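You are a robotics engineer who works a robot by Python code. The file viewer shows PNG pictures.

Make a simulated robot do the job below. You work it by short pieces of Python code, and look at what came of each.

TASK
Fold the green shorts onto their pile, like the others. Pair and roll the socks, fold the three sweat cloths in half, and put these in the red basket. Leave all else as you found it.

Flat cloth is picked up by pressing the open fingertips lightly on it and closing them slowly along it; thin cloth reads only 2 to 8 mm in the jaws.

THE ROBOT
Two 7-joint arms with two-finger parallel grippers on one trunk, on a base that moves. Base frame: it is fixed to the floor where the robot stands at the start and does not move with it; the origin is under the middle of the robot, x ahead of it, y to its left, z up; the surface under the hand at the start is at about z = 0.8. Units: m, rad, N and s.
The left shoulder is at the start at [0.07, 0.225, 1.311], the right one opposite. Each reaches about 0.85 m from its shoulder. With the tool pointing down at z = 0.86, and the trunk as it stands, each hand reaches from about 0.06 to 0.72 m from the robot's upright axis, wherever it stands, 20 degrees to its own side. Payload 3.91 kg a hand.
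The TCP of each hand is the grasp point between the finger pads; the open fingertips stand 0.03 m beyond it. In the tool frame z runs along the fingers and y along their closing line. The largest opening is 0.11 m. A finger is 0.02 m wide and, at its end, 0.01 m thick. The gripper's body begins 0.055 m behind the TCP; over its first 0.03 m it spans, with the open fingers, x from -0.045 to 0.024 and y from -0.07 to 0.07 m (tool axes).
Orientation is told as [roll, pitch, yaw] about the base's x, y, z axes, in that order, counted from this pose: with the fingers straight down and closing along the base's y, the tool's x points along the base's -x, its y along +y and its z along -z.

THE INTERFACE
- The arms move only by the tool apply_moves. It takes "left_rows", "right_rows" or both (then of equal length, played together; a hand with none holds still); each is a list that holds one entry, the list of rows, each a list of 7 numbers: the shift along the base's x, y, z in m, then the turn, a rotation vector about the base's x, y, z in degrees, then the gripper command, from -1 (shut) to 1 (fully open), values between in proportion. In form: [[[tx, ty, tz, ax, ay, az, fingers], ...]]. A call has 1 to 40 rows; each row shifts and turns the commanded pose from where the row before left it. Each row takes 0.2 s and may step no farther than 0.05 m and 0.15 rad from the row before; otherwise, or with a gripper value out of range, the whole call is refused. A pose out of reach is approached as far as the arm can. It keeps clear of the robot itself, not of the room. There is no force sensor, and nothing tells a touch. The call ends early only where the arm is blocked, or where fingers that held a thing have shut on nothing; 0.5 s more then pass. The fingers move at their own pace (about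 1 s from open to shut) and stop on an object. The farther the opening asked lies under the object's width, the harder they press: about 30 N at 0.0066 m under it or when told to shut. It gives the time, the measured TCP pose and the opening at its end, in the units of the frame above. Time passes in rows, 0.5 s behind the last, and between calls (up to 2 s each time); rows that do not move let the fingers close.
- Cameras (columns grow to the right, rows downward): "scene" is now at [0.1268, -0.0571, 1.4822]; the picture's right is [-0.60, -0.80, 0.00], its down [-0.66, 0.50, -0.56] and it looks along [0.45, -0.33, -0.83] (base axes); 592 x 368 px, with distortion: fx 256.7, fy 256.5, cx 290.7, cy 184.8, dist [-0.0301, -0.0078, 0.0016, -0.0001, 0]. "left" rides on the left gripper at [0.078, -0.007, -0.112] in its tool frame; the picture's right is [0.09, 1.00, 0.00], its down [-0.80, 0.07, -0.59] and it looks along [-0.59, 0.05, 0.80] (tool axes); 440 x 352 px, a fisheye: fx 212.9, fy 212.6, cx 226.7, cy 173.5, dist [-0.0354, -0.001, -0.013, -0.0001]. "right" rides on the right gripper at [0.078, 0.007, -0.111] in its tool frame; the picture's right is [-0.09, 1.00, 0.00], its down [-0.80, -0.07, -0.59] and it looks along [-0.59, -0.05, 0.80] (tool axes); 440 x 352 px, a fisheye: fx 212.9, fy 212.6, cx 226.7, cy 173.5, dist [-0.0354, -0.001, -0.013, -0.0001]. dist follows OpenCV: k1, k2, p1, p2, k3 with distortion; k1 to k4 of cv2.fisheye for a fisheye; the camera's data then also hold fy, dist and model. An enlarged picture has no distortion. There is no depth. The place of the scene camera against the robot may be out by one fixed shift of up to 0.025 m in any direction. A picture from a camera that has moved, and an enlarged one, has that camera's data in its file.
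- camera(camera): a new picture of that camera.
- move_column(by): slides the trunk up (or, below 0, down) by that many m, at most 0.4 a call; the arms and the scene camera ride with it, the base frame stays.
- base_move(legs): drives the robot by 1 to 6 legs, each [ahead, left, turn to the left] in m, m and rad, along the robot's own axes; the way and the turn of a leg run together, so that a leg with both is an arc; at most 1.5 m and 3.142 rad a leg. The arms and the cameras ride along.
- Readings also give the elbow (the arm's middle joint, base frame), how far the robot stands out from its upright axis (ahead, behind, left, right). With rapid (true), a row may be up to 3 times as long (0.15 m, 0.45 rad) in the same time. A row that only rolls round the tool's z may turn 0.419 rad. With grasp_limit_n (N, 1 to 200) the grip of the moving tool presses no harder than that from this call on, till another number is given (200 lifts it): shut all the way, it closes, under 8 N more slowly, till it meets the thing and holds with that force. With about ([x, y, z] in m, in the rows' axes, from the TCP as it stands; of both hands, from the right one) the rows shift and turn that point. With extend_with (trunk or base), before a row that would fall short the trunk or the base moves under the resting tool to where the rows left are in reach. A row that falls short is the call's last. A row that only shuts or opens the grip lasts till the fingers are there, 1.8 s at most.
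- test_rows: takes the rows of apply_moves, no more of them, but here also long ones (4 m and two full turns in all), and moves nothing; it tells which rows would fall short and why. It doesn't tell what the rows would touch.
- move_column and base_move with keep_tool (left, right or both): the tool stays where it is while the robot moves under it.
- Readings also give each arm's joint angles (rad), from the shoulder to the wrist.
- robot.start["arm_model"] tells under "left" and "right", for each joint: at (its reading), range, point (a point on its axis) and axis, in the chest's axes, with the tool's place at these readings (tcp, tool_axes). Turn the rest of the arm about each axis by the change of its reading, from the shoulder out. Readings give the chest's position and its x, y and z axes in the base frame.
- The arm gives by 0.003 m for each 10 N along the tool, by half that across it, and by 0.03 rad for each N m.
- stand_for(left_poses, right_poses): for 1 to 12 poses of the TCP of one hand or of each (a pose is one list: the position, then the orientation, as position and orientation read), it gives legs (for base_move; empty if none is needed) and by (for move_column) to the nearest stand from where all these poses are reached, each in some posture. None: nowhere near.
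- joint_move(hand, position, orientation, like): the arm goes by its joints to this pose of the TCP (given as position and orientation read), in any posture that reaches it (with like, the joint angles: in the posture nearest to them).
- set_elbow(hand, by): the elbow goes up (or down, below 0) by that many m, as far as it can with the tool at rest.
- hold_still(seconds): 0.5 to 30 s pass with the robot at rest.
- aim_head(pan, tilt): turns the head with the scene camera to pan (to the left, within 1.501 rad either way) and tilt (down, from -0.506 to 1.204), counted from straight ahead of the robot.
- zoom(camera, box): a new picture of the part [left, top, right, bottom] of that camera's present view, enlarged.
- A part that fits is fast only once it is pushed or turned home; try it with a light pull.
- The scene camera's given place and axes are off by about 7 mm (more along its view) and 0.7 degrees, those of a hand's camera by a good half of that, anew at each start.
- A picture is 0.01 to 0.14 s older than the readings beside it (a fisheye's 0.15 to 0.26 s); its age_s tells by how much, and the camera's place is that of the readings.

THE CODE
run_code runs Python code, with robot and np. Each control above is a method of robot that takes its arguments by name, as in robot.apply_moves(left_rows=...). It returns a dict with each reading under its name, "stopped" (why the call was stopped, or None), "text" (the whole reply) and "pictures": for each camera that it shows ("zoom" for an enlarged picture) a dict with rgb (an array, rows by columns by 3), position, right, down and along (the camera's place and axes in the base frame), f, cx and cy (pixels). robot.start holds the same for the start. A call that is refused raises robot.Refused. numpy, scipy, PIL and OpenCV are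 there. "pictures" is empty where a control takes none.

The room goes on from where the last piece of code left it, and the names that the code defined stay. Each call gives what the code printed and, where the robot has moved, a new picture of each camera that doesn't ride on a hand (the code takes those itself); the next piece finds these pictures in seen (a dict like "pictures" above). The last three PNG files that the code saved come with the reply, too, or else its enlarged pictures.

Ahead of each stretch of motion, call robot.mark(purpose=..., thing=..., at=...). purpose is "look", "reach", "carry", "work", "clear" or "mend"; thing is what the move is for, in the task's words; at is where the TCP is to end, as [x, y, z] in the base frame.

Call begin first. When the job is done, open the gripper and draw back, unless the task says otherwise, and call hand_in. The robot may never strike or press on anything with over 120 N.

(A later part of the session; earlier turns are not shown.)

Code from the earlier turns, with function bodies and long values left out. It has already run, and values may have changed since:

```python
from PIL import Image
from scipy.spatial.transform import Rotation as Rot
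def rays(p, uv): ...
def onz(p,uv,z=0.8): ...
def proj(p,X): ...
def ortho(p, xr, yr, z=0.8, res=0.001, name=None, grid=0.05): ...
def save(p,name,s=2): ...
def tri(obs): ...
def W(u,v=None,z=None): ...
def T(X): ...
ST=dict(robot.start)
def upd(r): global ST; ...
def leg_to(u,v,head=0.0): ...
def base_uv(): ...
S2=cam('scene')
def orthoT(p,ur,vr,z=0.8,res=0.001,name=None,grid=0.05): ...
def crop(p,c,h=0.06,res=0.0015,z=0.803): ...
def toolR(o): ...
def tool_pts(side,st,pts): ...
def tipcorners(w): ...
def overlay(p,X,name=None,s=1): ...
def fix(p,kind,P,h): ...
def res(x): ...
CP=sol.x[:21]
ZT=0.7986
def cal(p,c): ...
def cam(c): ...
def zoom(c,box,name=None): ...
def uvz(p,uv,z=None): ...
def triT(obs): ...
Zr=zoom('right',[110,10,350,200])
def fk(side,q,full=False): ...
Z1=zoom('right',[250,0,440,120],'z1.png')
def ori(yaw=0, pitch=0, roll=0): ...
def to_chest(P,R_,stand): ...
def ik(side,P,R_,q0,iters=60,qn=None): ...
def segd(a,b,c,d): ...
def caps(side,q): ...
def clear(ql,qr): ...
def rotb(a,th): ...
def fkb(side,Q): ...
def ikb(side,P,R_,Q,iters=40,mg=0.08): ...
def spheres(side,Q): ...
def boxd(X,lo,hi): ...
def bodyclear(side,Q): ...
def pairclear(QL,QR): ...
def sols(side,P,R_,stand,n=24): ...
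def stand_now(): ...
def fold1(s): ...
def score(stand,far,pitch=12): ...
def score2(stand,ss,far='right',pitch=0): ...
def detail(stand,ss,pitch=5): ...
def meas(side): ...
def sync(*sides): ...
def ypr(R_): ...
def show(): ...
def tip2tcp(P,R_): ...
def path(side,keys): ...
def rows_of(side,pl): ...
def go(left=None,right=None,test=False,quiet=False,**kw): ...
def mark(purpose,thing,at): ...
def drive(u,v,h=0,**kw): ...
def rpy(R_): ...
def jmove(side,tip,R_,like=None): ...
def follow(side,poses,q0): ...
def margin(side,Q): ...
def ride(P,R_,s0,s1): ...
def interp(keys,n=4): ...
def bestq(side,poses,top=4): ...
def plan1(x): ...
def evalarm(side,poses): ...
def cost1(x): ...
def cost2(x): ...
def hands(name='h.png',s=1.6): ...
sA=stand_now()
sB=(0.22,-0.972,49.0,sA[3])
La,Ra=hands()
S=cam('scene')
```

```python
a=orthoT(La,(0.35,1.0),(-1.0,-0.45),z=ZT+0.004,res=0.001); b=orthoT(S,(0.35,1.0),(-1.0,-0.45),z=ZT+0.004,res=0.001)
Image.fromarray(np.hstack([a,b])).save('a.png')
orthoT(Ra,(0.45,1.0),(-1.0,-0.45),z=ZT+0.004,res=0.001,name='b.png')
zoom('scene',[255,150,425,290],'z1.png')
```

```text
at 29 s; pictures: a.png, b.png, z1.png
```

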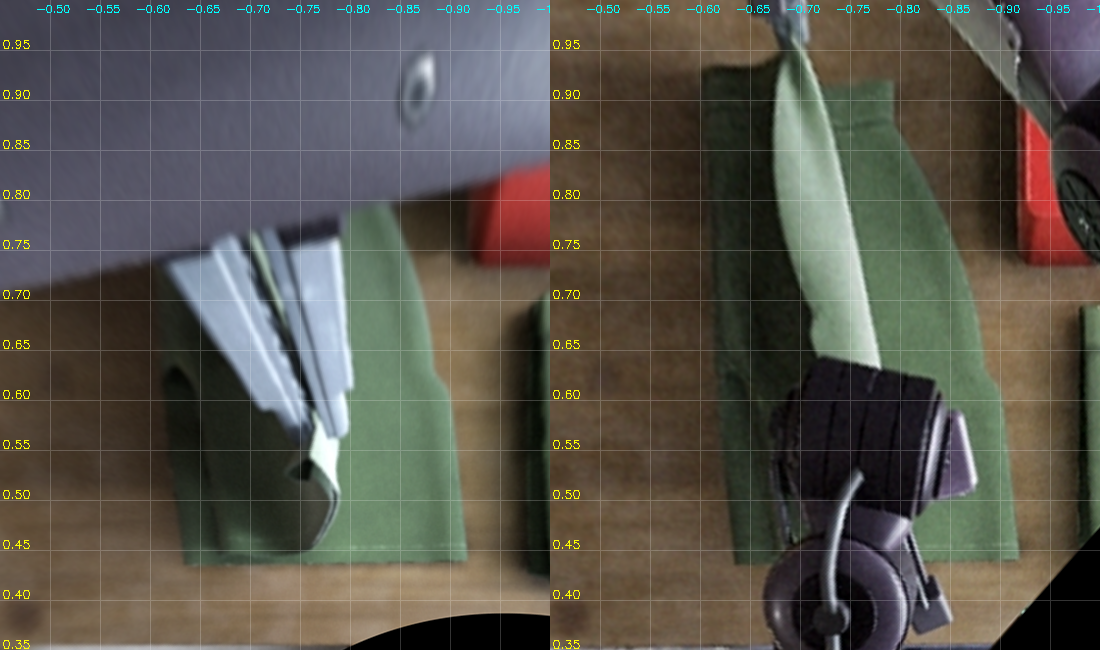

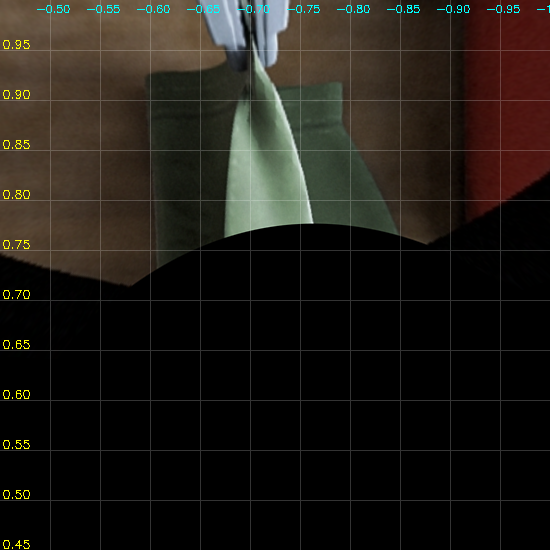

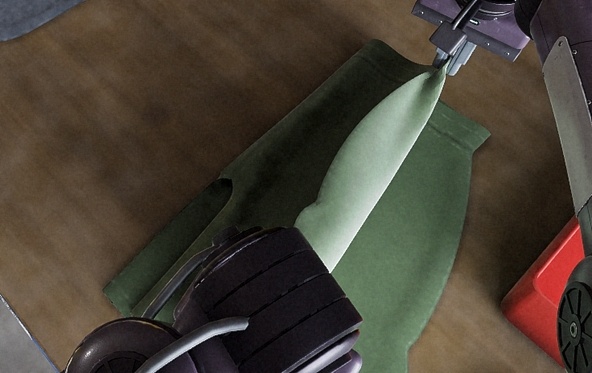

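```python
S2c=fix(S2,'S',CP,-0.292)
for z in(0.87,0.88,0.89,0.9):
    print(z,uvz(S2c,[(363,102),(381,169),(509,168),(468,103)],z)[:,:2].round(3).tolist(),uvz(S,[(481,191.5)],z)[:,:2].round(3))
print(triT([(S2c,(363,102)),(S,(481,191.5))]))
print('bottom',uvz(S2c,[(375,184),(495,184)],0.8))
go(left=[(4,[.465,-.85,.88],ori(5,14,10),None),(4,[.465,-.878,.813],ori(0,18,20),None)],right=[(4,[.883,-.742,.85],ori(5,8,14),None),(4,[.883,-.758,.813],ori(0,8,25),None)],test=True)
```

```text
0.87 [[1.056, -0.921], [0.741, -0.918], [0.747, -1.316], [1.06, -1.321]] [[ 1.049 -0.92 ]]
0.88 [[1.042, -0.917], [0.733, -0.913], [0.738, -1.305], [1.047, -1.31]] [[ 1.038 -0.919]]
0.89 [[1.029, -0.912], [0.725, -0.908], [0.73, -1.293], [1.033, -1.298]] [[ 1.026 -0.918]]
0.9 [[1.015, -0.907], [0.717, -0.903], [0.722, -1.281], [1.019, -1.286]] [[ 1.014 -0.917]]
(array([ 1.0456, -0.9187,  0.8754]), [0.0019, 0.0019])
bottom [[ 0.7372 -0.9188  0.8   ]
 [ 0.7369 -1.3136  0.8   ]]
left_rows 8 max step 0.023 m 0.053 rad
right_rows 8 max step 0.016 m 0.065 rad
every row is in reach
at 29 s; pictures: scene
```

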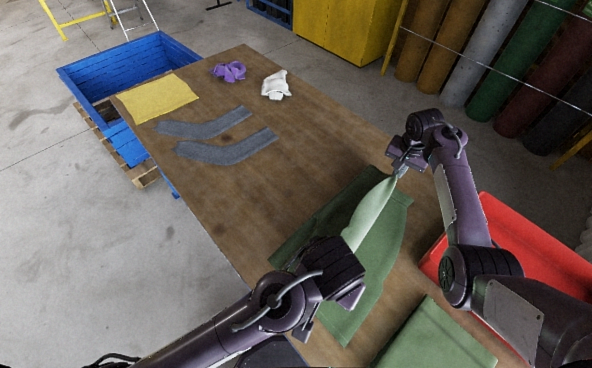

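```python
mark('work','green shorts',[0.465,-0.885,0.84])
go(left=[(4,[.465,-.85,.88],ori(5,14,12),None),(4,[.465,-.878,.815],ori(0,18,24),None)],right=[(4,[.883,-.742,.85],ori(5,8,16),None),(4,[.881,-.758,.815],ori(0,8,30),None)])
La,Ra=hands(); S=cam('scene'); orthoT(S,(0.35,1.0),(-1.05,-0.45),z=ZT+0.006,res=0.001,name='a.png'); zoom('scene',[255,150,445,330],'z1.png');
```

```text
left tcp [ 0.4564 -0.8909  0.8416] tip [ 0.4649 -0.8787  0.8156] ypr [ 0.  18.1 24. ] w 0.0036 err [-0.0001 -0.0007  0.0005] q [0.49, -0.03, -1.95, 1.5, 0.12, -1.58, 1.03]
right tcp [ 0.8773 -0.7742  0.8399] tip [ 0.881  -0.7593  0.8141] ypr [-0.1  8.1 29.8] w 0.005 err [-0.     -0.0012 -0.0008] q [0.33, 0.07, 0.67, 1.05, -0.68, -1.02, 0.79]
stand [ 0.222 -0.962 49.13   1.365] t 31.5
at 32 s; pictures: scene, h.png, a.png, z1.png
```

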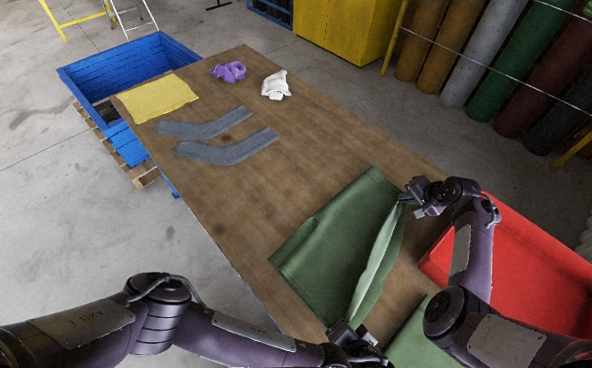

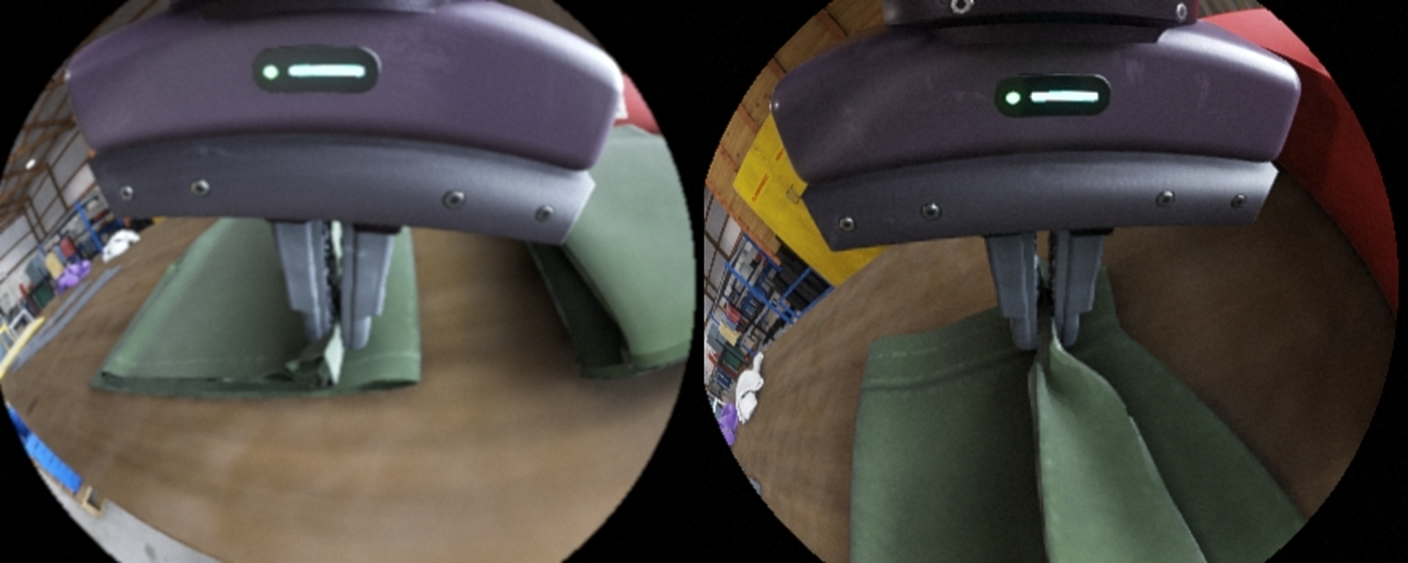

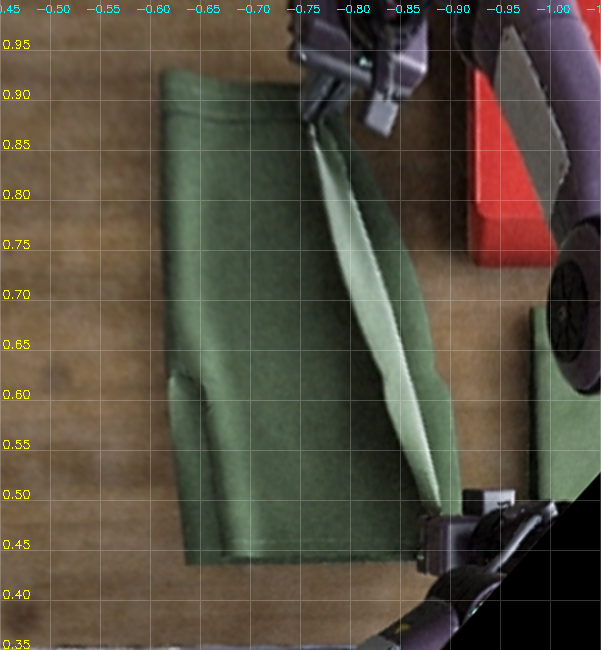

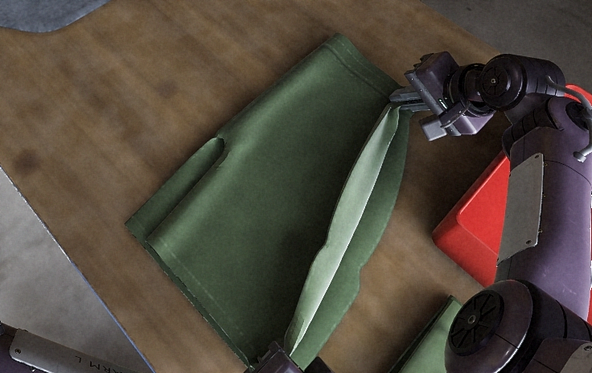

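```python
mark('mend','green shorts',[0.465,-0.65,1.03])
kl=[(4,[.465,-.79,.92],ori(5,18,12),None),(5,[.465,-.65,1.005],ori(5,22,0),None)]
kr=[(4,[.882,-.70,.88],ori(3,8,18),None),(5,[.882,-.615,.925],ori(3,8,5),None)]
go(left=kl,right=kr)
La,Ra=hands(); S=cam('scene'); a=orthoT(S,(0.35,1.0),(-1.0,-0.45),z=ZT+0.006,res=0.001); b=orthoT(La,(0.35,1.0),(-1.0,-0.45),z=ZT+0.006,res=0.001); Image.fromarray(np.hstack([a,b])).save('a.png')
```

```text
left tcp [ 0.4547 -0.6506  1.0327] tip [ 0.4659 -0.6496  1.0049] ypr [ 5.  22.1  0. ] w 0.0036 err [ 0.0009  0.0003 -0.0001] q [-0.22, -0.06, -0.44, 2.2, -0.07, -1.67, -0.32]
right tcp [ 0.8782 -0.6179  0.9539] tip [ 0.8823 -0.615   0.9243] ypr [3.2 8.1 5.2] w 0.005 err [ 0.0003 -0.0001 -0.0007] q [0.79, 0.1, -0.0, 0.76, -0.25, -1.38, 0.98]
stand [ 0.222 -0.962 49.13   1.365] t 34.6
at 35 s; pictures: scene, h.png, a.png
```

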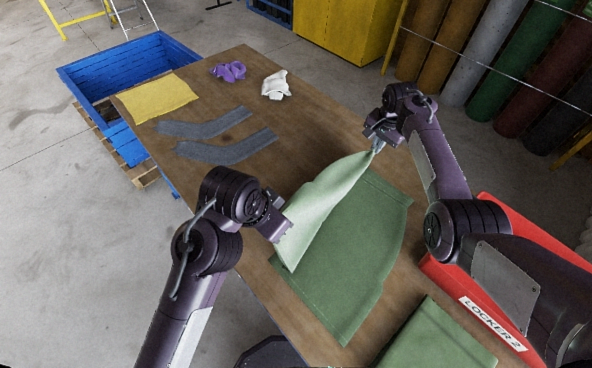

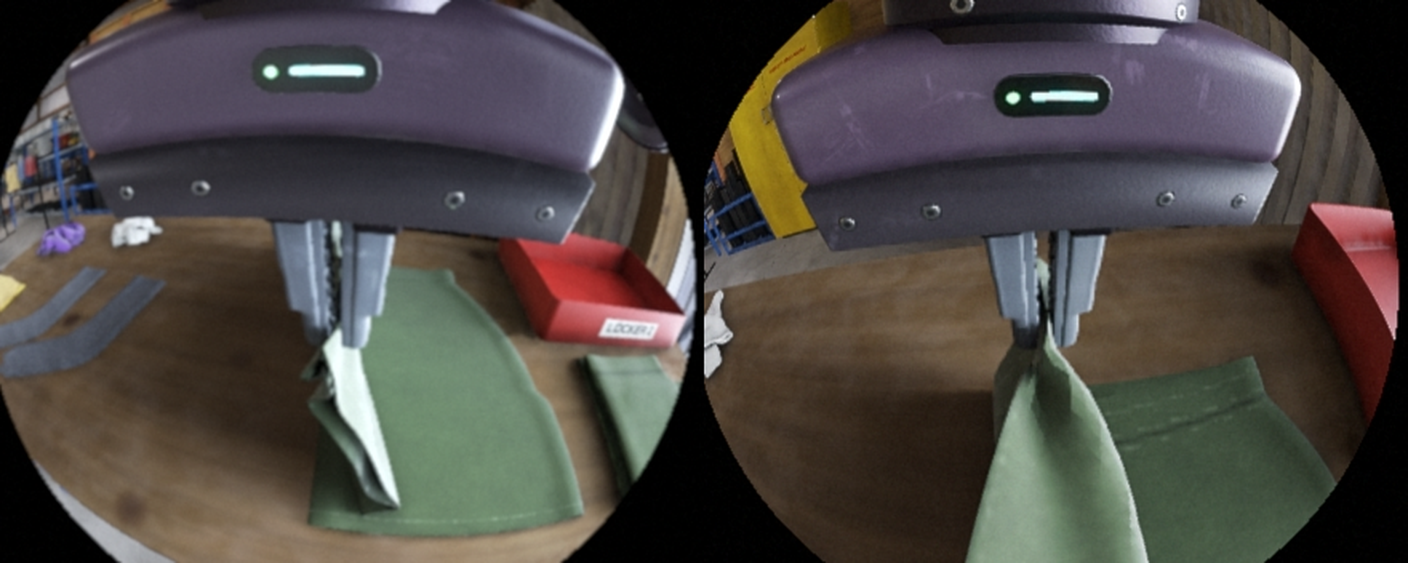

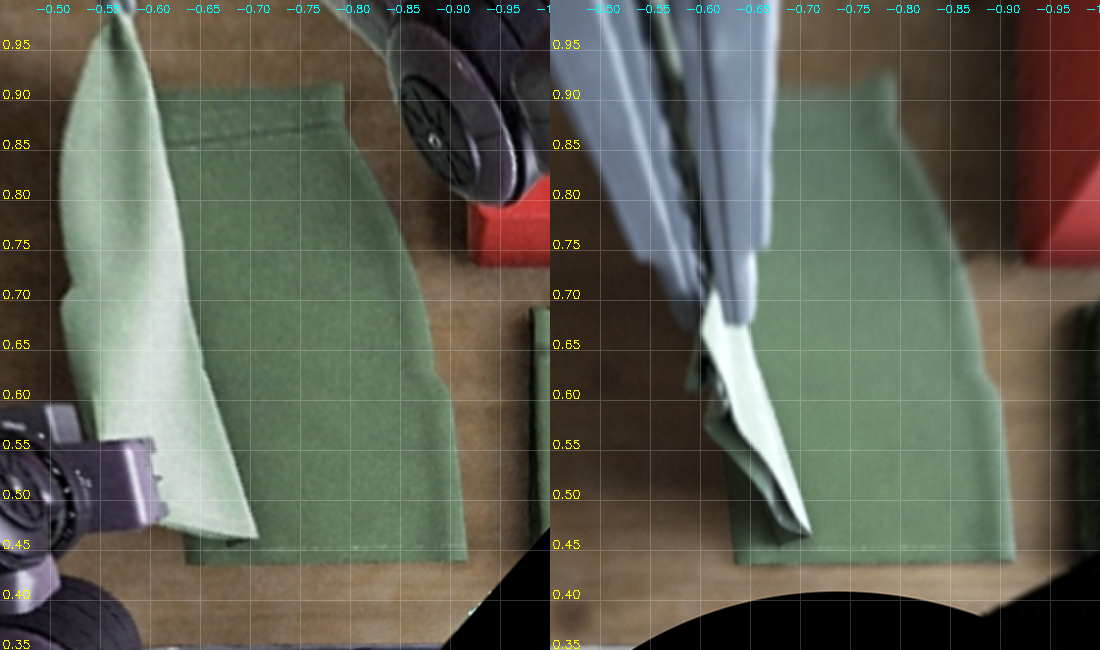

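```python
mark('mend','green shorts',[0.465,-0.61,1.07])
go(left=[(4,[.465,-.605,1.04],ori(3,27,0),None)],right=[(4,[.882,-.605,.93],ori(3,8,5),None)])
La,Ra=hands(); S=cam('scene'); a=orthoT(S,(0.35,1.0),(-1.0,-0.45),z=ZT+0.006,res=0.001); b=orthoT(La,(0.35,1.0),(-1.0,-0.45),z=ZT+0.006,res=0.001); Image.fromarray(np.hstack([a,b])).save('a.png')
```

```text
left tcp [ 0.4527 -0.6057  1.0659] tip [ 0.4662 -0.6051  1.0391] ypr [ 3.1 26.9 -0.2] w 0.0036 err [ 0.0013  0.     -0.0008] q [-0.15, -0.14, -0.36, 2.23, 0.28, -1.73, -0.77]
right tcp [ 0.8781 -0.6077  0.9587] tip [ 0.8823 -0.6049  0.9291] ypr [2.8 8.2 4.9] w 0.005 err [ 0.0002  0.0002 -0.0009] q [0.83, 0.09, -0.02, 0.72, -0.23, -1.38, 0.99]
stand [ 0.222 -0.962 49.13   1.364] t 37.0
at 38 s; pictures: scene, h.png, a.png
```

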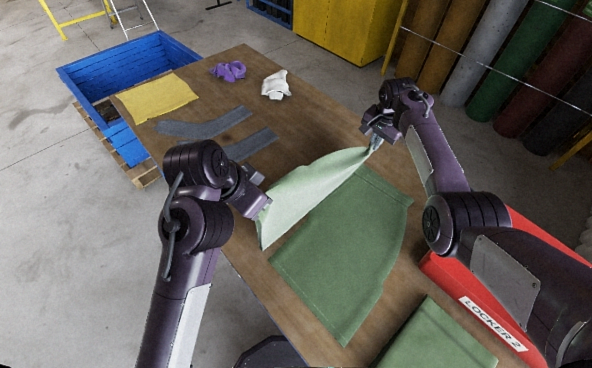

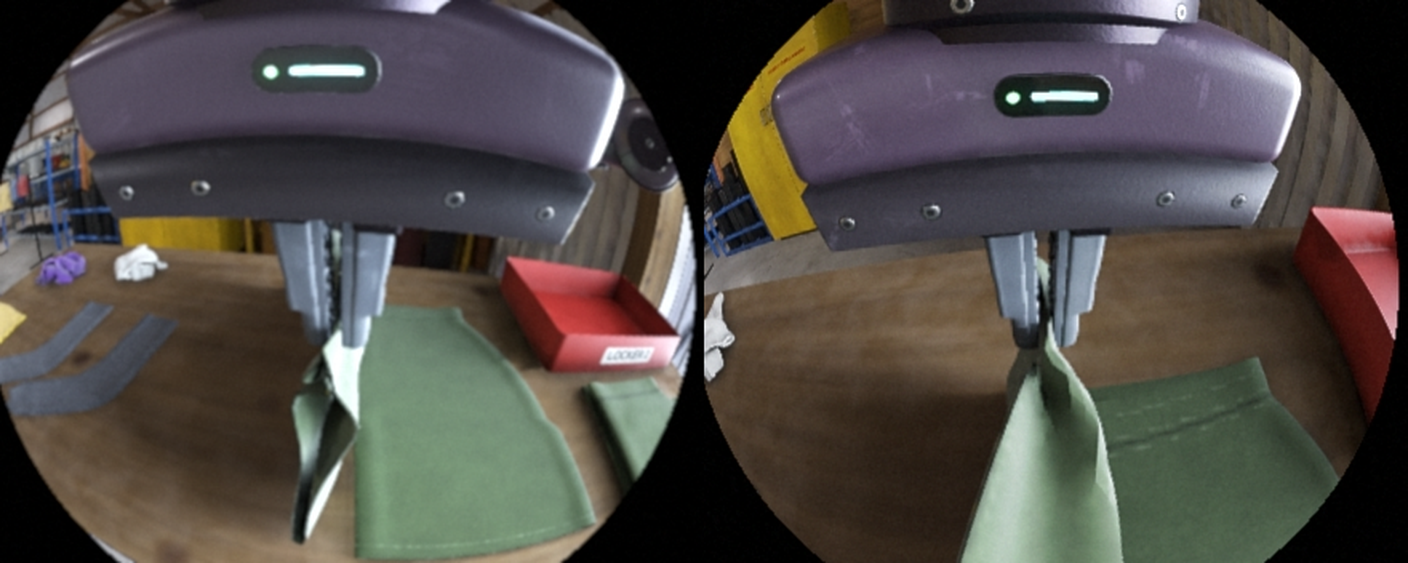

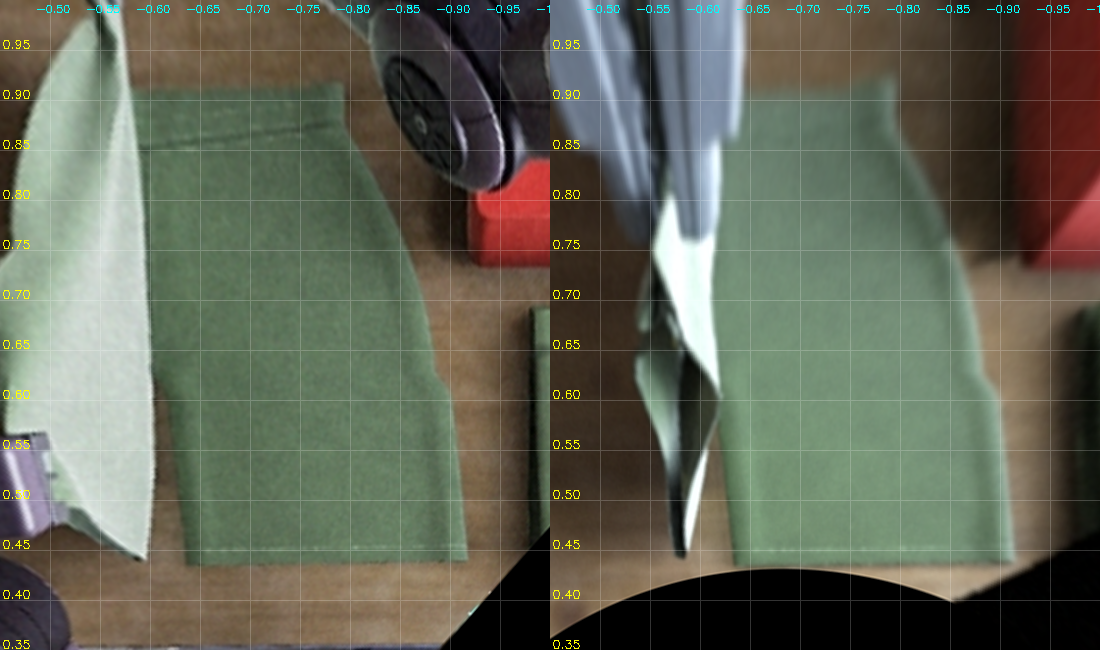

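```python
mark('work','green shorts',[0.465,-0.865,0.84])
go(left=[(3,[.465,-.66,1.02],ori(3,25,3),None),(3,[.465,-.72,.96],ori(3,22,9),None),(3,[.465,-.79,.893],ori(2,20,16),None),(4,[.465,-.856,.815],ori(0,18,26),None)],
   right=[(3,[.882,-.635,.915],ori(3,8,9),None),(3,[.881,-.67,.89],ori(2,8,17),None),(3,[.88,-.705,.858],ori(1,8,26),None),(4,[.879,-.737,.815],ori(0,8,36),None)])
La,Ra=hands(); S=cam('scene'); orthoT(S,(0.35,1.0),(-1.05,-0.45),z=ZT+0.008,res=0.001,name='a.png'); zoom('scene',[255,150,445,330],'z1.png');
```

```text
left tcp [ 0.4575 -0.8693  0.8405] tip [ 0.4658 -0.8563  0.8148] ypr [-0.1 17.9 25.9] w 0.0036 err [ 0.0008 -0.0002 -0.0001] q [0.51, -0.02, -2.01, 1.49, 0.44, -1.59, 0.76]
right tcp [ 0.8755 -0.7551  0.8384] tip [ 0.8791 -0.7375  0.8144] ypr [-0.3  8.2 35.9] w 0.005 err [-0.0001 -0.0005 -0.0006] q [0.36, 0.07, 0.72, 0.98, -0.74, -0.93, 0.78]
stand [ 0.222 -0.962 49.13   1.364] t 42.0
at 43 s; pictures: scene, h.png, a.png, z1.png
```

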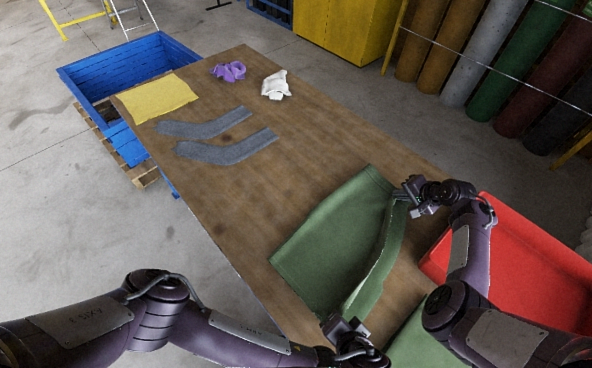

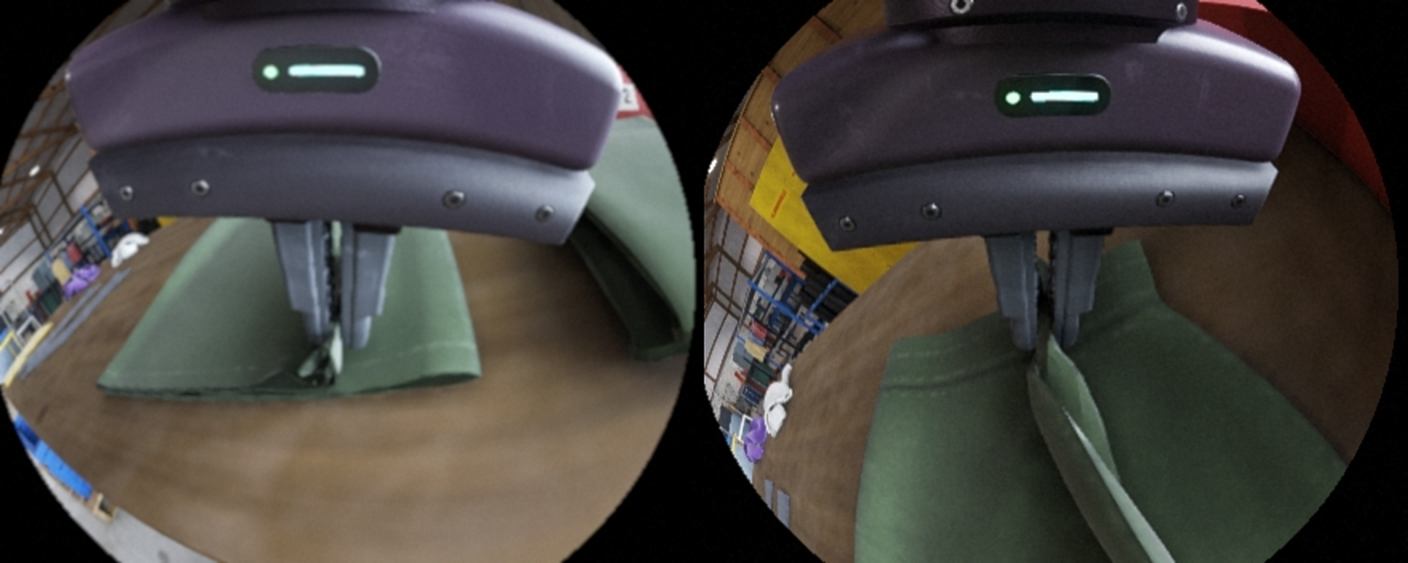

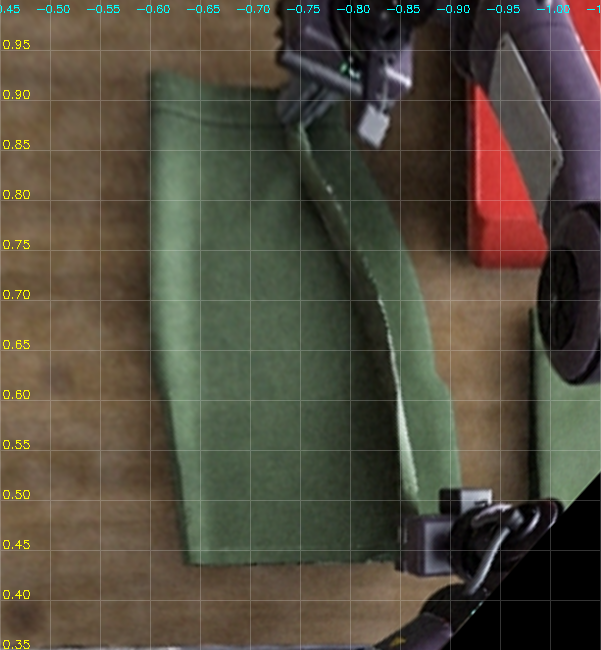

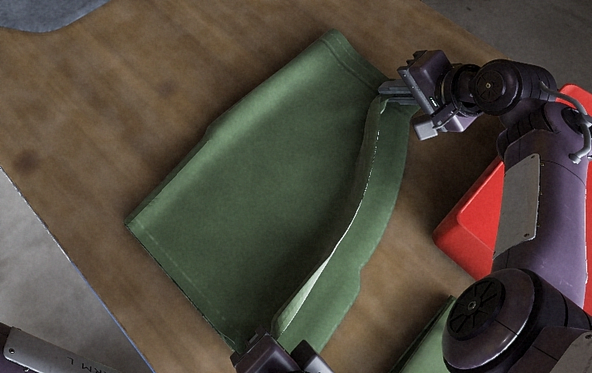

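```python
mark('clear','green shorts',[0.465,-0.91,0.91])
go(left=[(3,[.465,-.860,.821],None,0.03),(3,[.465,-.892,.832],ori(0,18,22),None),(3,[.47,-.895,.89],ori(0,18,10),0.05)],
   right=[(3,[.879,-.741,.823],None,0.03),(3,[.879,-.775,.838],ori(0,8,28),None),(3,[.87,-.79,.91],ori(0,8,12),0.05)])
La,Ra=hands(); S=cam('scene'); orthoT(S,(0.35,1.0),(-1.05,-0.45),z=ZT+0.008,res=0.001,name='a.png'); zoom('scene',[255,150,445,330],'z1.png');
```

```text
left tcp [ 0.4612 -0.8998  0.918 ] tip [ 0.4704 -0.8947  0.8899] ypr [ 0.1 18.1  9.9] w 0.0505 err [ 0.0003  0.0004 -0.0001] q [0.38, 0.11, -1.74, 1.81, 0.36, -1.58, 0.57]
right tcp [ 0.8661 -0.7966  0.9391] tip [ 0.8702 -0.7905  0.91  ] ypr [-0.1  7.9 11.8] w 0.0502 err [ 0.0002 -0.0004  0.    ] q [0.32, 0.05, 0.54, 1.43, -0.68, -1.52, 1.0]
stand [ 0.222 -0.962 49.13   1.364] t 44.8
at 45 s; pictures: scene, h.png, a.png, z1.png
```

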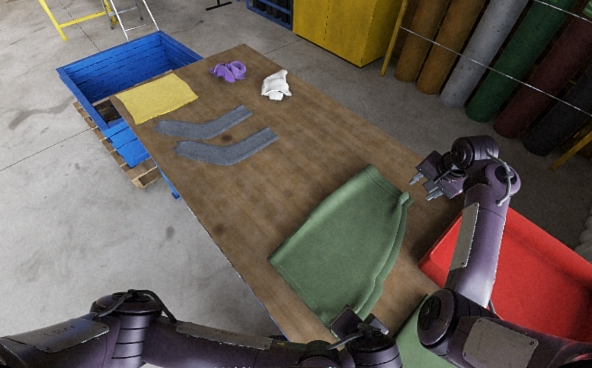

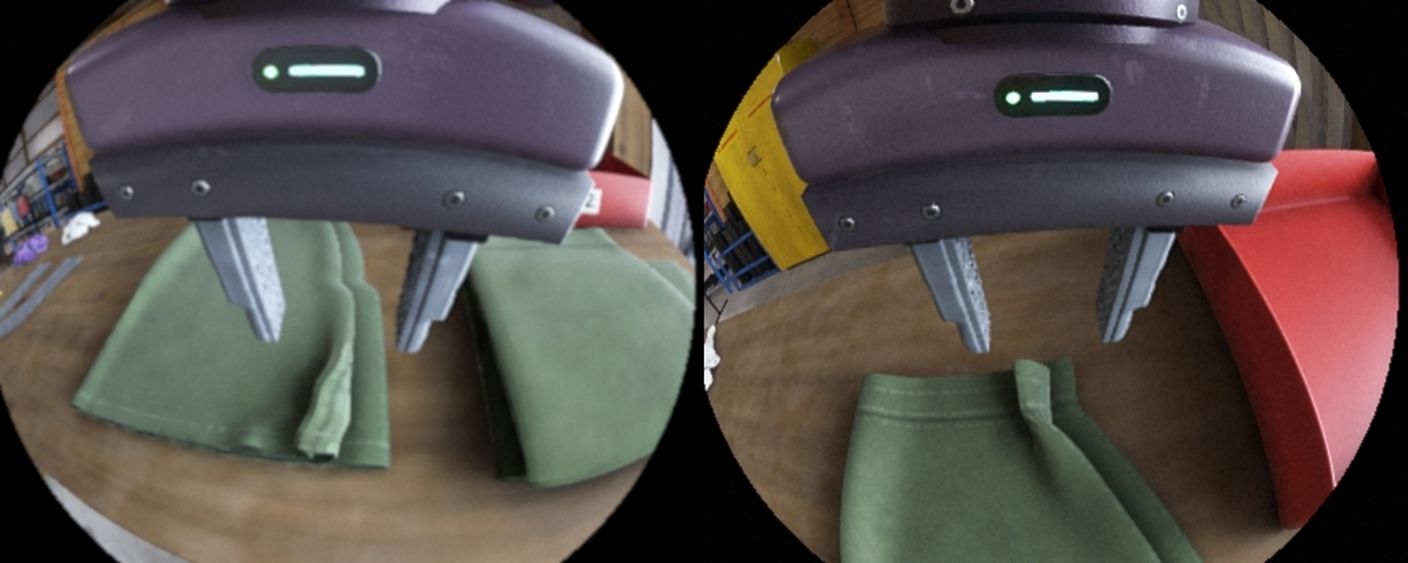

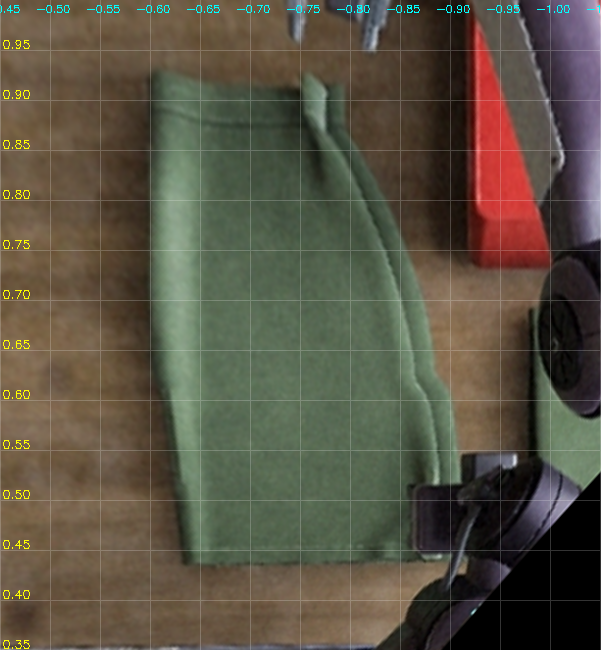

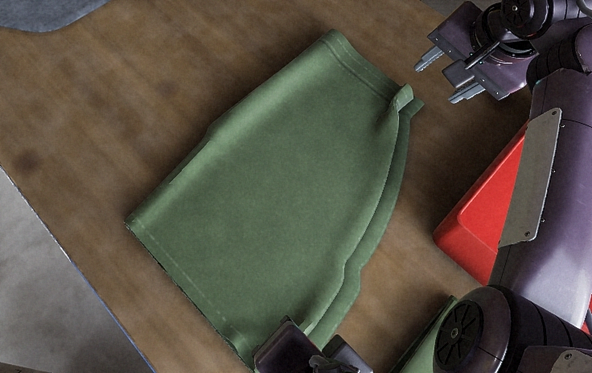

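```python
a=orthoT(Zr,(-0.6,0.5),(-1.9,-0.2),z=0,res=0.003,grid=0.2); b=orthoT(Z1,(-0.6,0.5),(-1.9,-0.2),z=0,res=0.003,grid=0.2)
Image.fromarray(np.hstack([a,b])).save('a.png')
def ori2(yaw,lean,side=0):
    # first turn about the vertical, then lean so that the fingers point forward (+u) by lean and left by side
    return Rot.from_euler('x',side,degrees=True).as_matrix()@Rot.from_euler('y',-lean,degrees=True).as_matrix()@ori(yaw)
for ub,zc in((0.0,1.365),(0.05,1.365),(0.05,1.43),(0.1,1.43)):
  sP=(ub+0.03,-0.745,0,zc); sQ=(ub,-1.125,0,zc); print(sP,sQ)
  for side,v in(('left',-0.63),('right',-0.86)):
    for yaw in(90,-90,0):
      K=[([.65,v,.86],ori2(yaw,0),sP),([.65,v,.8],ori2(yaw,0),sP),([.70,v,1.12],ori2(yaw,45),sP),([.67,v-.38,1.12],ori2(yaw,45),sQ),([.43,v-.38,.84],ori2(yaw,40),sQ),([.40,v-.38,.86],ori2(yaw,35),sQ)]
      print(yaw,end=' '); bestq(side,interp(K),1)
```

```text
(0.03, -0.745, 0, 1.365) (0.0, -1.125, 0, 1.365)
90 left err 0.000 margin 0.23 body 0.023 [ 0.69 -0.11 -0.16  0.74 -0.09 -1.44  1.85] [-0.05  0.64 -1.01  1.96  0.55 -1.04  2.2 ] elbow [ 0.27  0.19 -0.22]
-90 left err 0.000 margin 0.23 body 0.023 [ 0.69 -0.11 -0.16  0.74 -0.11 -1.44 -1.27] [-0.02  0.66 -1.04  1.96  0.54 -1.05 -0.9 ] elbow [ 0.27  0.19 -0.22]
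0 left err 0.000 margin 0.24 body 0.022 [ 0.68 -0.12 -0.15  0.74 -0.03 -1.44  0.22] [-0.13  0.58 -0.92  1.96  0.58 -1.01  0.51] elbow [ 0.27  0.19 -0.22]
90 right err 0.000 margin 0.20 body 0.018 [ 0.69 -0.11 -0.15  0.73 -0.11 -1.43 -1.27] [-0.02  0.66 -1.05  1.95  0.54 -1.05 -0.9 ] elbow [ 0.27 -0.19 -0.22]
-90 right err 0.000 margin 0.20 body 0.017 [ 0.69 -0.12 -0.15  0.73 -0.09 -1.43  1.85] [-0.04  0.64 -1.02  1.95  0.55 -1.04  2.21] elbow [ 0.27 -0.19 -0.22]
0 right err 0.000 margin 0.21 body 0.016 [ 0.69 -0.12 -0.15  0.74 -0.03 -1.43  0.22] [-0.12  0.58 -0.93  1.95  0.58 -1.01  0.51] elbow [ 0.27 -0.18 -0.22]
(0.08, -0.745, 0, 1.365) (0.05, -1.125, 0, 1.365)
90 left err 0.000 margin 0.33 body 0.026 [ 0.48 -0.07 -0.16  1.06 -0.35 -1.55  2.09] [ 0.38  0.82 -1.65  2.03  0.73 -1.13  2.52] elbow [ 0.22  0.2  -0.26]
-90 left err 0.000 margin 0.36 body 0.039 [ 0.65  0.02 -0.24  0.84 -1.07 -1.39 -0.33] [ 0.77  0.81 -2.02  2.05  0.46 -1.2  -0.13] elbow [ 0.26  0.23 -0.23]
0 left err 0.000 margin 0.41 body 0.037 [ 0.63  0.01 -0.21  0.87 -1.01 -1.42  1.17] [ 0.75  0.82 -2.    2.05  0.48 -1.2   1.41] elbow [ 0.26  0.23 -0.23]
90 right err 0.000 margin 0.36 body 0.033 [ 0.65  0.02 -0.24  0.84 -1.06 -1.38 -0.34] [ 0.77  0.81 -2.01  2.05  0.47 -1.2  -0.13] elbow [ 0.26 -0.22 -0.23]
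-90 right err 0.000 margin 0.33 body 0.020 [ 0.48 -0.07 -0.16  1.06 -0.35 -1.54  2.09] [ 0.38  0.81 -1.65  2.03  0.72 -1.13  2.53] elbow [ 0.22 -0.2  -0.25]
0 right err 0.000 margin 0.41 body 0.032 [ 0.63  0.01 -0.21  0.87 -1.01 -1.41  1.17] [ 0.75  0.81 -2.    2.05  0.48 -1.2   1.41] elbow [ 0.26 -0.22 -0.23]
(0.08, -0.745, 0, 1.43) (0.05, -1.125, 0, 1.43)
90 left err 0.000 margin 0.29 body 0.024 [ 0.53 -0.05 -0.22  0.81 -0.28 -1.33  2.06] [ 0.07  0.69 -1.34  1.81  0.67 -0.92  2.38] elbow [ 0.24  0.21 -0.25]
-90 left err 0.000 margin 0.29 body 0.023 [ 0.52 -0.07 -0.21  0.82 -0.17 -1.34 -1.19] [-0.06  0.64 -1.19  1.81  0.67 -0.87 -0.89] elbow [ 0.23  0.2  -0.25]
0 left err 0.000 margin 0.30 body 0.024 [ 0.53 -0.06 -0.22  0.81 -0.25 -1.33  0.47] [ 0.04  0.68 -1.31  1.81  0.67 -0.91  0.79] elbow [ 0.23  0.21 -0.25]
90 right err 0.000 margin 0.28 body 0.017 [ 0.52 -0.08 -0.21  0.81 -0.17 -1.34 -1.19] [-0.07  0.63 -1.18  1.8   0.67 -0.87 -0.89] elbow [ 0.23 -0.2  -0.25]
-90 right err 0.000 margin 0.28 body 0.017 [ 0.52 -0.08 -0.21  0.81 -0.15 -1.34  1.94] [-0.09  0.63 -1.16  1.8   0.67 -0.86  2.23] elbow [ 0.23 -0.19 -0.25]
0 right err 0.000 margin 0.28 body 0.018 [ 0.53 -0.06 -0.22  0.8  -0.25 -1.33  0.47] [ 0.04  0.68 -1.31  1.8   0.67 -0.91  0.79] elbow [ 0.23 -0.2  -0.25]
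(0.13, -0.745, 0, 1.43) (0.1, -1.125, 0, 1.43)
90 left err 0.000 margin 0.37 body 0.028 [ 0.32 -0.03 -0.23  1.11 -0.26 -1.42  2.05] [ 0.14  0.72 -1.6   1.84  0.9  -0.93  2.37] elbow [ 0.18  0.21 -0.28]
-90 left err 0.000 margin 0.44 body 0.039 [ 0.39  0.03 -0.27  1.03 -0.68 -1.36 -0.67] [ 0.52  0.7  -2.04  1.85  0.88 -1.08 -0.44] elbow [ 0.2   0.23 -0.27]
0 left err 0.000 margin 0.40 body 0.042 [ 0.45  0.07 -0.33  0.98 -0.86 -1.3   1.11] [ 0.63  0.67 -2.16  1.85  0.84 -1.12  1.26] elbow [ 0.21  0.24 -0.26]
90 right err 0.000 margin 0.43 body 0.033 [ 0.39  0.03 -0.27  1.03 -0.68 -1.36 -0.67] [ 0.51  0.69 -2.03  1.84  0.88 -1.07 -0.44] elbow [ 0.2  -0.23 -0.27]
-90 right err 0.000 margin 0.36 body 0.022 [ 0.32 -0.04 -0.23  1.1  -0.26 -1.42  2.05] [ 0.14  0.71 -1.6   1.84  0.9  -0.93  2.38] elbow [ 0.18 -0.21 -0.28]
0 right err 0.000 margin 0.41 body 0.036 [ 0.45  0.07 -0.33  0.97 -0.86 -1.3   1.11] [ 0.63  0.67 -2.15  1.85  0.84 -1.12  1.26] elbow [ 0.21 -0.24 -0.26]
at 45 s; pictures: a.png
```

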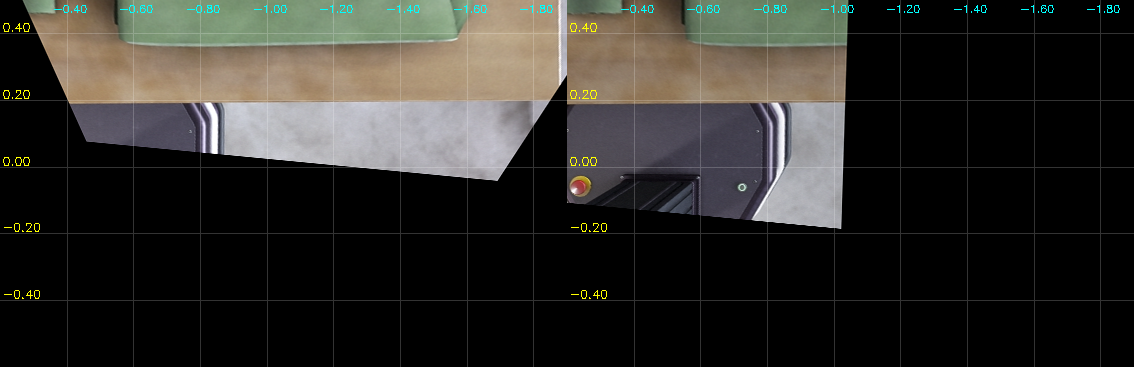

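```python
mark('reach','green shorts',[0.65,-0.86,0.9])
drive(0.10,-0.745,0)
S=cam('scene'); orthoT(S,(0.35,1.0),(-1.35,-0.45),z=ZT+0.008,res=0.001,name='a.png')
kl=[(6,[.48,-.72,.90],ori(-62,10,3),0.06),(6,[.648,-.632,.84],ori(-90),0.06)]
kr=[(8,[.645,-.93,.91],ori(42,4,4),0.06),(4,[.648,-.855,.86],ori(90),0.06)]
go(left=kl,right=kr,test=True)
```

```text
left tcp [ 0.306  -0.8903  0.9175] tip [ 0.3159 -0.8938  0.8894] ypr [-49.1  18.1  10. ] w 0.0505 err [0. 0. 0.] q [0.39, 0.11, -1.75, 1.81, 0.36, -1.58, 0.57]
right tcp [ 0.6486 -1.1291  0.9383] tip [ 0.6559 -1.1281  0.9092] ypr [-49.2   7.8  11.9] w 0.0502 err [0. 0. 0.] q [0.32, 0.05, 0.54, 1.43, -0.68, -1.52, 0.99]
stand [ 0.102 -0.752  0.314  1.364] t 48.0
left_rows 12 max step 0.045 m 0.088 rad
right_rows 12 max step 0.027 m 0.210 rad
right hand would fall short: row 6, 7, 8, 9, 10, 11, 12 (row 6: the arm would meet the robot's body; short by 0.023 m and 0.209 rad; another posture of the arm reaches the last pose; with extend_with the robot looks for a place from which the rows are in reach)
at 48 s; pictures: scene, a.png
```

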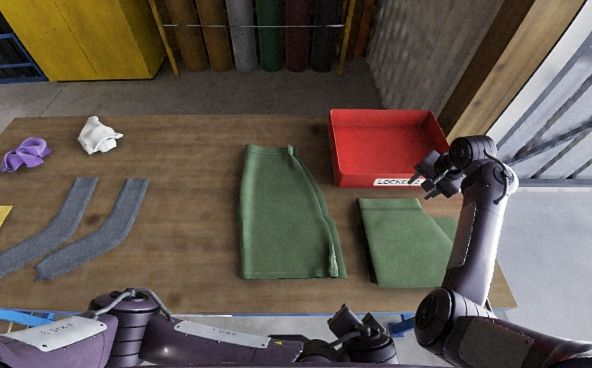

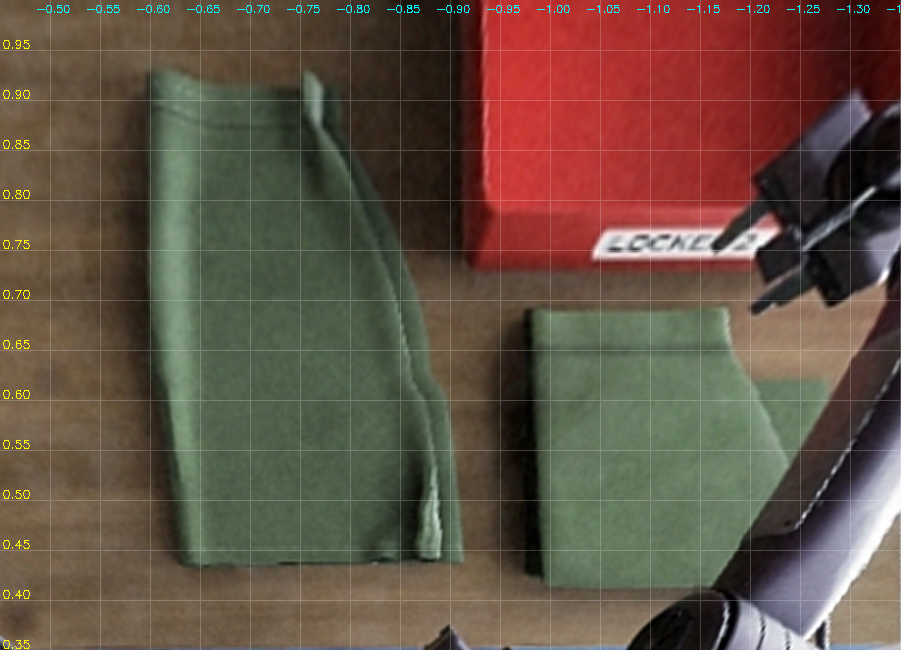

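```python
def from_chest(P,stand):
    u,v,h,zc=stand; A=Rot.from_euler('z',h,degrees=True).as_matrix()
    return (np.array(P)+[0.003,-0.003,0])@A.T+[u,v,zc]
def jpath(side,q1,n=8):
    q0=np.array(ST[side+'_joint angles']); Q=q0+(np.array(q1)-q0)*np.linspace(0,1,n)[:,None]
    p,r_,_,_=fkb(side,Q); return from_chest(p+0.03*r_[:,:,2],stand_now())
def options(side,poses,n=8):
    Pc,Rc=to_chest(tip2tcp(*poses[0][:2]),poses[0][1],poses[0][2])
    sd=np.array([0.5,0.7,-0.9,1.3,0,-0.9,0.5])+np.random.default_rng(1).uniform(-1,1,(120,7))*[0.9,0.9,1.4,0.6,1.3,0.9,2.0]
    Q0,e=ikb(side,Pc,Rc,sd); Q0=Q0[e<0.002]; Q0=Q0[np.argsort(Q0[:,2])]
    keep=[]
    for q in Q0:
        if all(np.abs(q-k).max()>0.25 for k in keep): keep.append(q)
    if not keep: print('none'); return
    Q0=np.array(keep); QQ,em=follow(side,poses,Q0); mg=margin(side,QQ).min(0); bc=np.array([bodyclear(side,q) for q in QQ]).min(0)
    for i in range(len(Q0)): print(i,side,'err %.3f margin %.2f body %.3f'%(em[i],mg[i],bc[i]),Q0[i].round(2).tolist(),QQ[-1,i].round(2).tolist())
    return Q0
sP=stand_now(); sQ=(0.06,-1.125,0,sP[3]); v=-0.855; yaw=90
K=[([.648,v,.90],ori2(yaw,0),sP),([.65,v,.8],ori2(yaw,0),sP),([.70,v,1.12],ori2(yaw,45),sP),([.67,v-.38,1.12],ori2(yaw,45),sQ),([.43,v-.38,.84],ori2(yaw,40),sQ),([.40,v-.38,.86],ori2(yaw,35),sQ)]
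Qo=options('right',interp(K))
for q in Qo[:3]: print(jpath('right',q).round(3))
```

```text
0 right err 0.000 margin 0.03 body 0.038 [1.68, 0.1, -2.48, 1.23, -0.72, 0.37, 1.25] [1.32, 0.38, -2.4, 2.05, -0.69, -1.2, 1.44]
1 right err 0.000 margin 0.03 body 0.043 [1.53, 0.22, -2.16, 1.16, -0.99, 0.19, 1.01] [1.32, 0.39, -2.4, 2.05, -0.68, -1.2, 1.43]
2 right err 0.000 margin 0.07 body 0.045 [1.39, 0.28, -1.88, 1.1, -1.17, 0.01, 0.86] [1.24, 0.52, -2.34, 2.06, -0.46, -1.24, 1.1]
3 right err 0.000 margin 0.10 body 0.045 [1.26, 0.3, -1.63, 1.05, -1.29, -0.18, 0.74] [1.18, 0.6, -2.31, 2.07, -0.26, -1.26, 0.84]
4 right err 0.000 margin 0.08 body 0.045 [1.13, 0.3, -1.38, 1.0, -1.39, -0.37, 0.64] [1.12, 0.66, -2.29, 2.07, -0.07, -1.26, 0.62]
5 right err 0.000 margin 0.03 body -0.021 [0.53, -0.13, -0.44, 1.08, 1.21, -1.69, -2.32] [-0.71, -0.03, -0.46, 2.05, 0.59, -0.68, -1.86]
6 right err 0.000 margin 0.18 body -0.008 [0.43, -0.09, -0.39, 1.23, 0.73, -1.7, -1.9] [-0.6, 0.2, -0.61, 2.04, 0.7, -0.75, -1.68]
7 right err 0.000 margin 0.23 body 0.001 [0.4, -0.09, -0.33, 1.28, 0.43, -1.7, -1.66] [-0.37, 0.48, -0.88, 2.03, 0.83, -0.87, -1.4]
8 right err 0.000 margin 0.28 body 0.008 [0.38, -0.09, -0.26, 1.31, 0.15, -1.7, -1.43] [-0.06, 0.69, -1.24, 2.03, 0.89, -1.0, -1.09]
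9 right err 0.000 margin 0.30 body 0.012 [0.38, -0.1, -0.18, 1.3, -0.2, -1.7, -1.16] [0.36, 0.79, -1.68, 2.03, 0.84, -1.13, -0.71]
10 right err 0.000 margin 0.29 body 0.011 [0.39, -0.11, -0.11, 1.28, -0.48, -1.7, -0.94] [0.59, 0.79, -1.9, 2.04, 0.73, -1.19, -0.45]
11 right err 0.000 margin 0.28 body 0.011 [0.43, -0.12, -0.04, 1.22, -0.78, -1.7, -0.7] [0.75, 0.78, -2.04, 2.05, 0.6, -1.22, -0.24]
12 right err 0.000 margin 0.28 body 0.013 [0.48, -0.13, 0.0, 1.15, -1.03, -1.7, -0.48] [0.83, 0.77, -2.11, 2.06, 0.5, -1.24, -0.09]
13 right err 0.000 margin 0.08 body 0.020 [0.58, -0.11, 0.02, 1.0, -1.39, -1.67, -0.14] [0.89, 0.76, -2.16, 2.06, 0.42, -1.25, 0.02]
[[ 0.654 -1.128  0.914]
 [ 0.795 -0.956  1.035]
 [ 0.824 -0.761  1.136]
 [ 0.768 -0.599  1.166]
 [ 0.683 -0.517  1.113]
 [ 0.625 -0.54   1.011]
 [ 0.619 -0.664  0.921]
 [ 0.648 -0.855  0.9  ]]
[[ 0.654 -1.128  0.914]
 [ 0.782 -0.981  1.015]
 [ 0.82  -0.815  1.096]
 [ 0.788 -0.676  1.12 ]
 [ 0.726 -0.6    1.082]
 [ 0.672 -0.61   1.004]
 [ 0.648 -0.703  0.93 ]
 [ 0.648 -0.855  0.9  ]]
[[ 0.654 -1.128  0.914]
 [ 0.768 -1.     0.997]
 [ 0.81  -0.858  1.062]
 [ 0.794 -0.737  1.083]
 [ 0.747 -0.667  1.055]
 [ 0.698 -0.666  0.995]
 [ 0.665 -0.734  0.933]
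 [ 0.648 -0.855  0.9  ]]
at 48 s; pictures: none, as the robot has not moved
```

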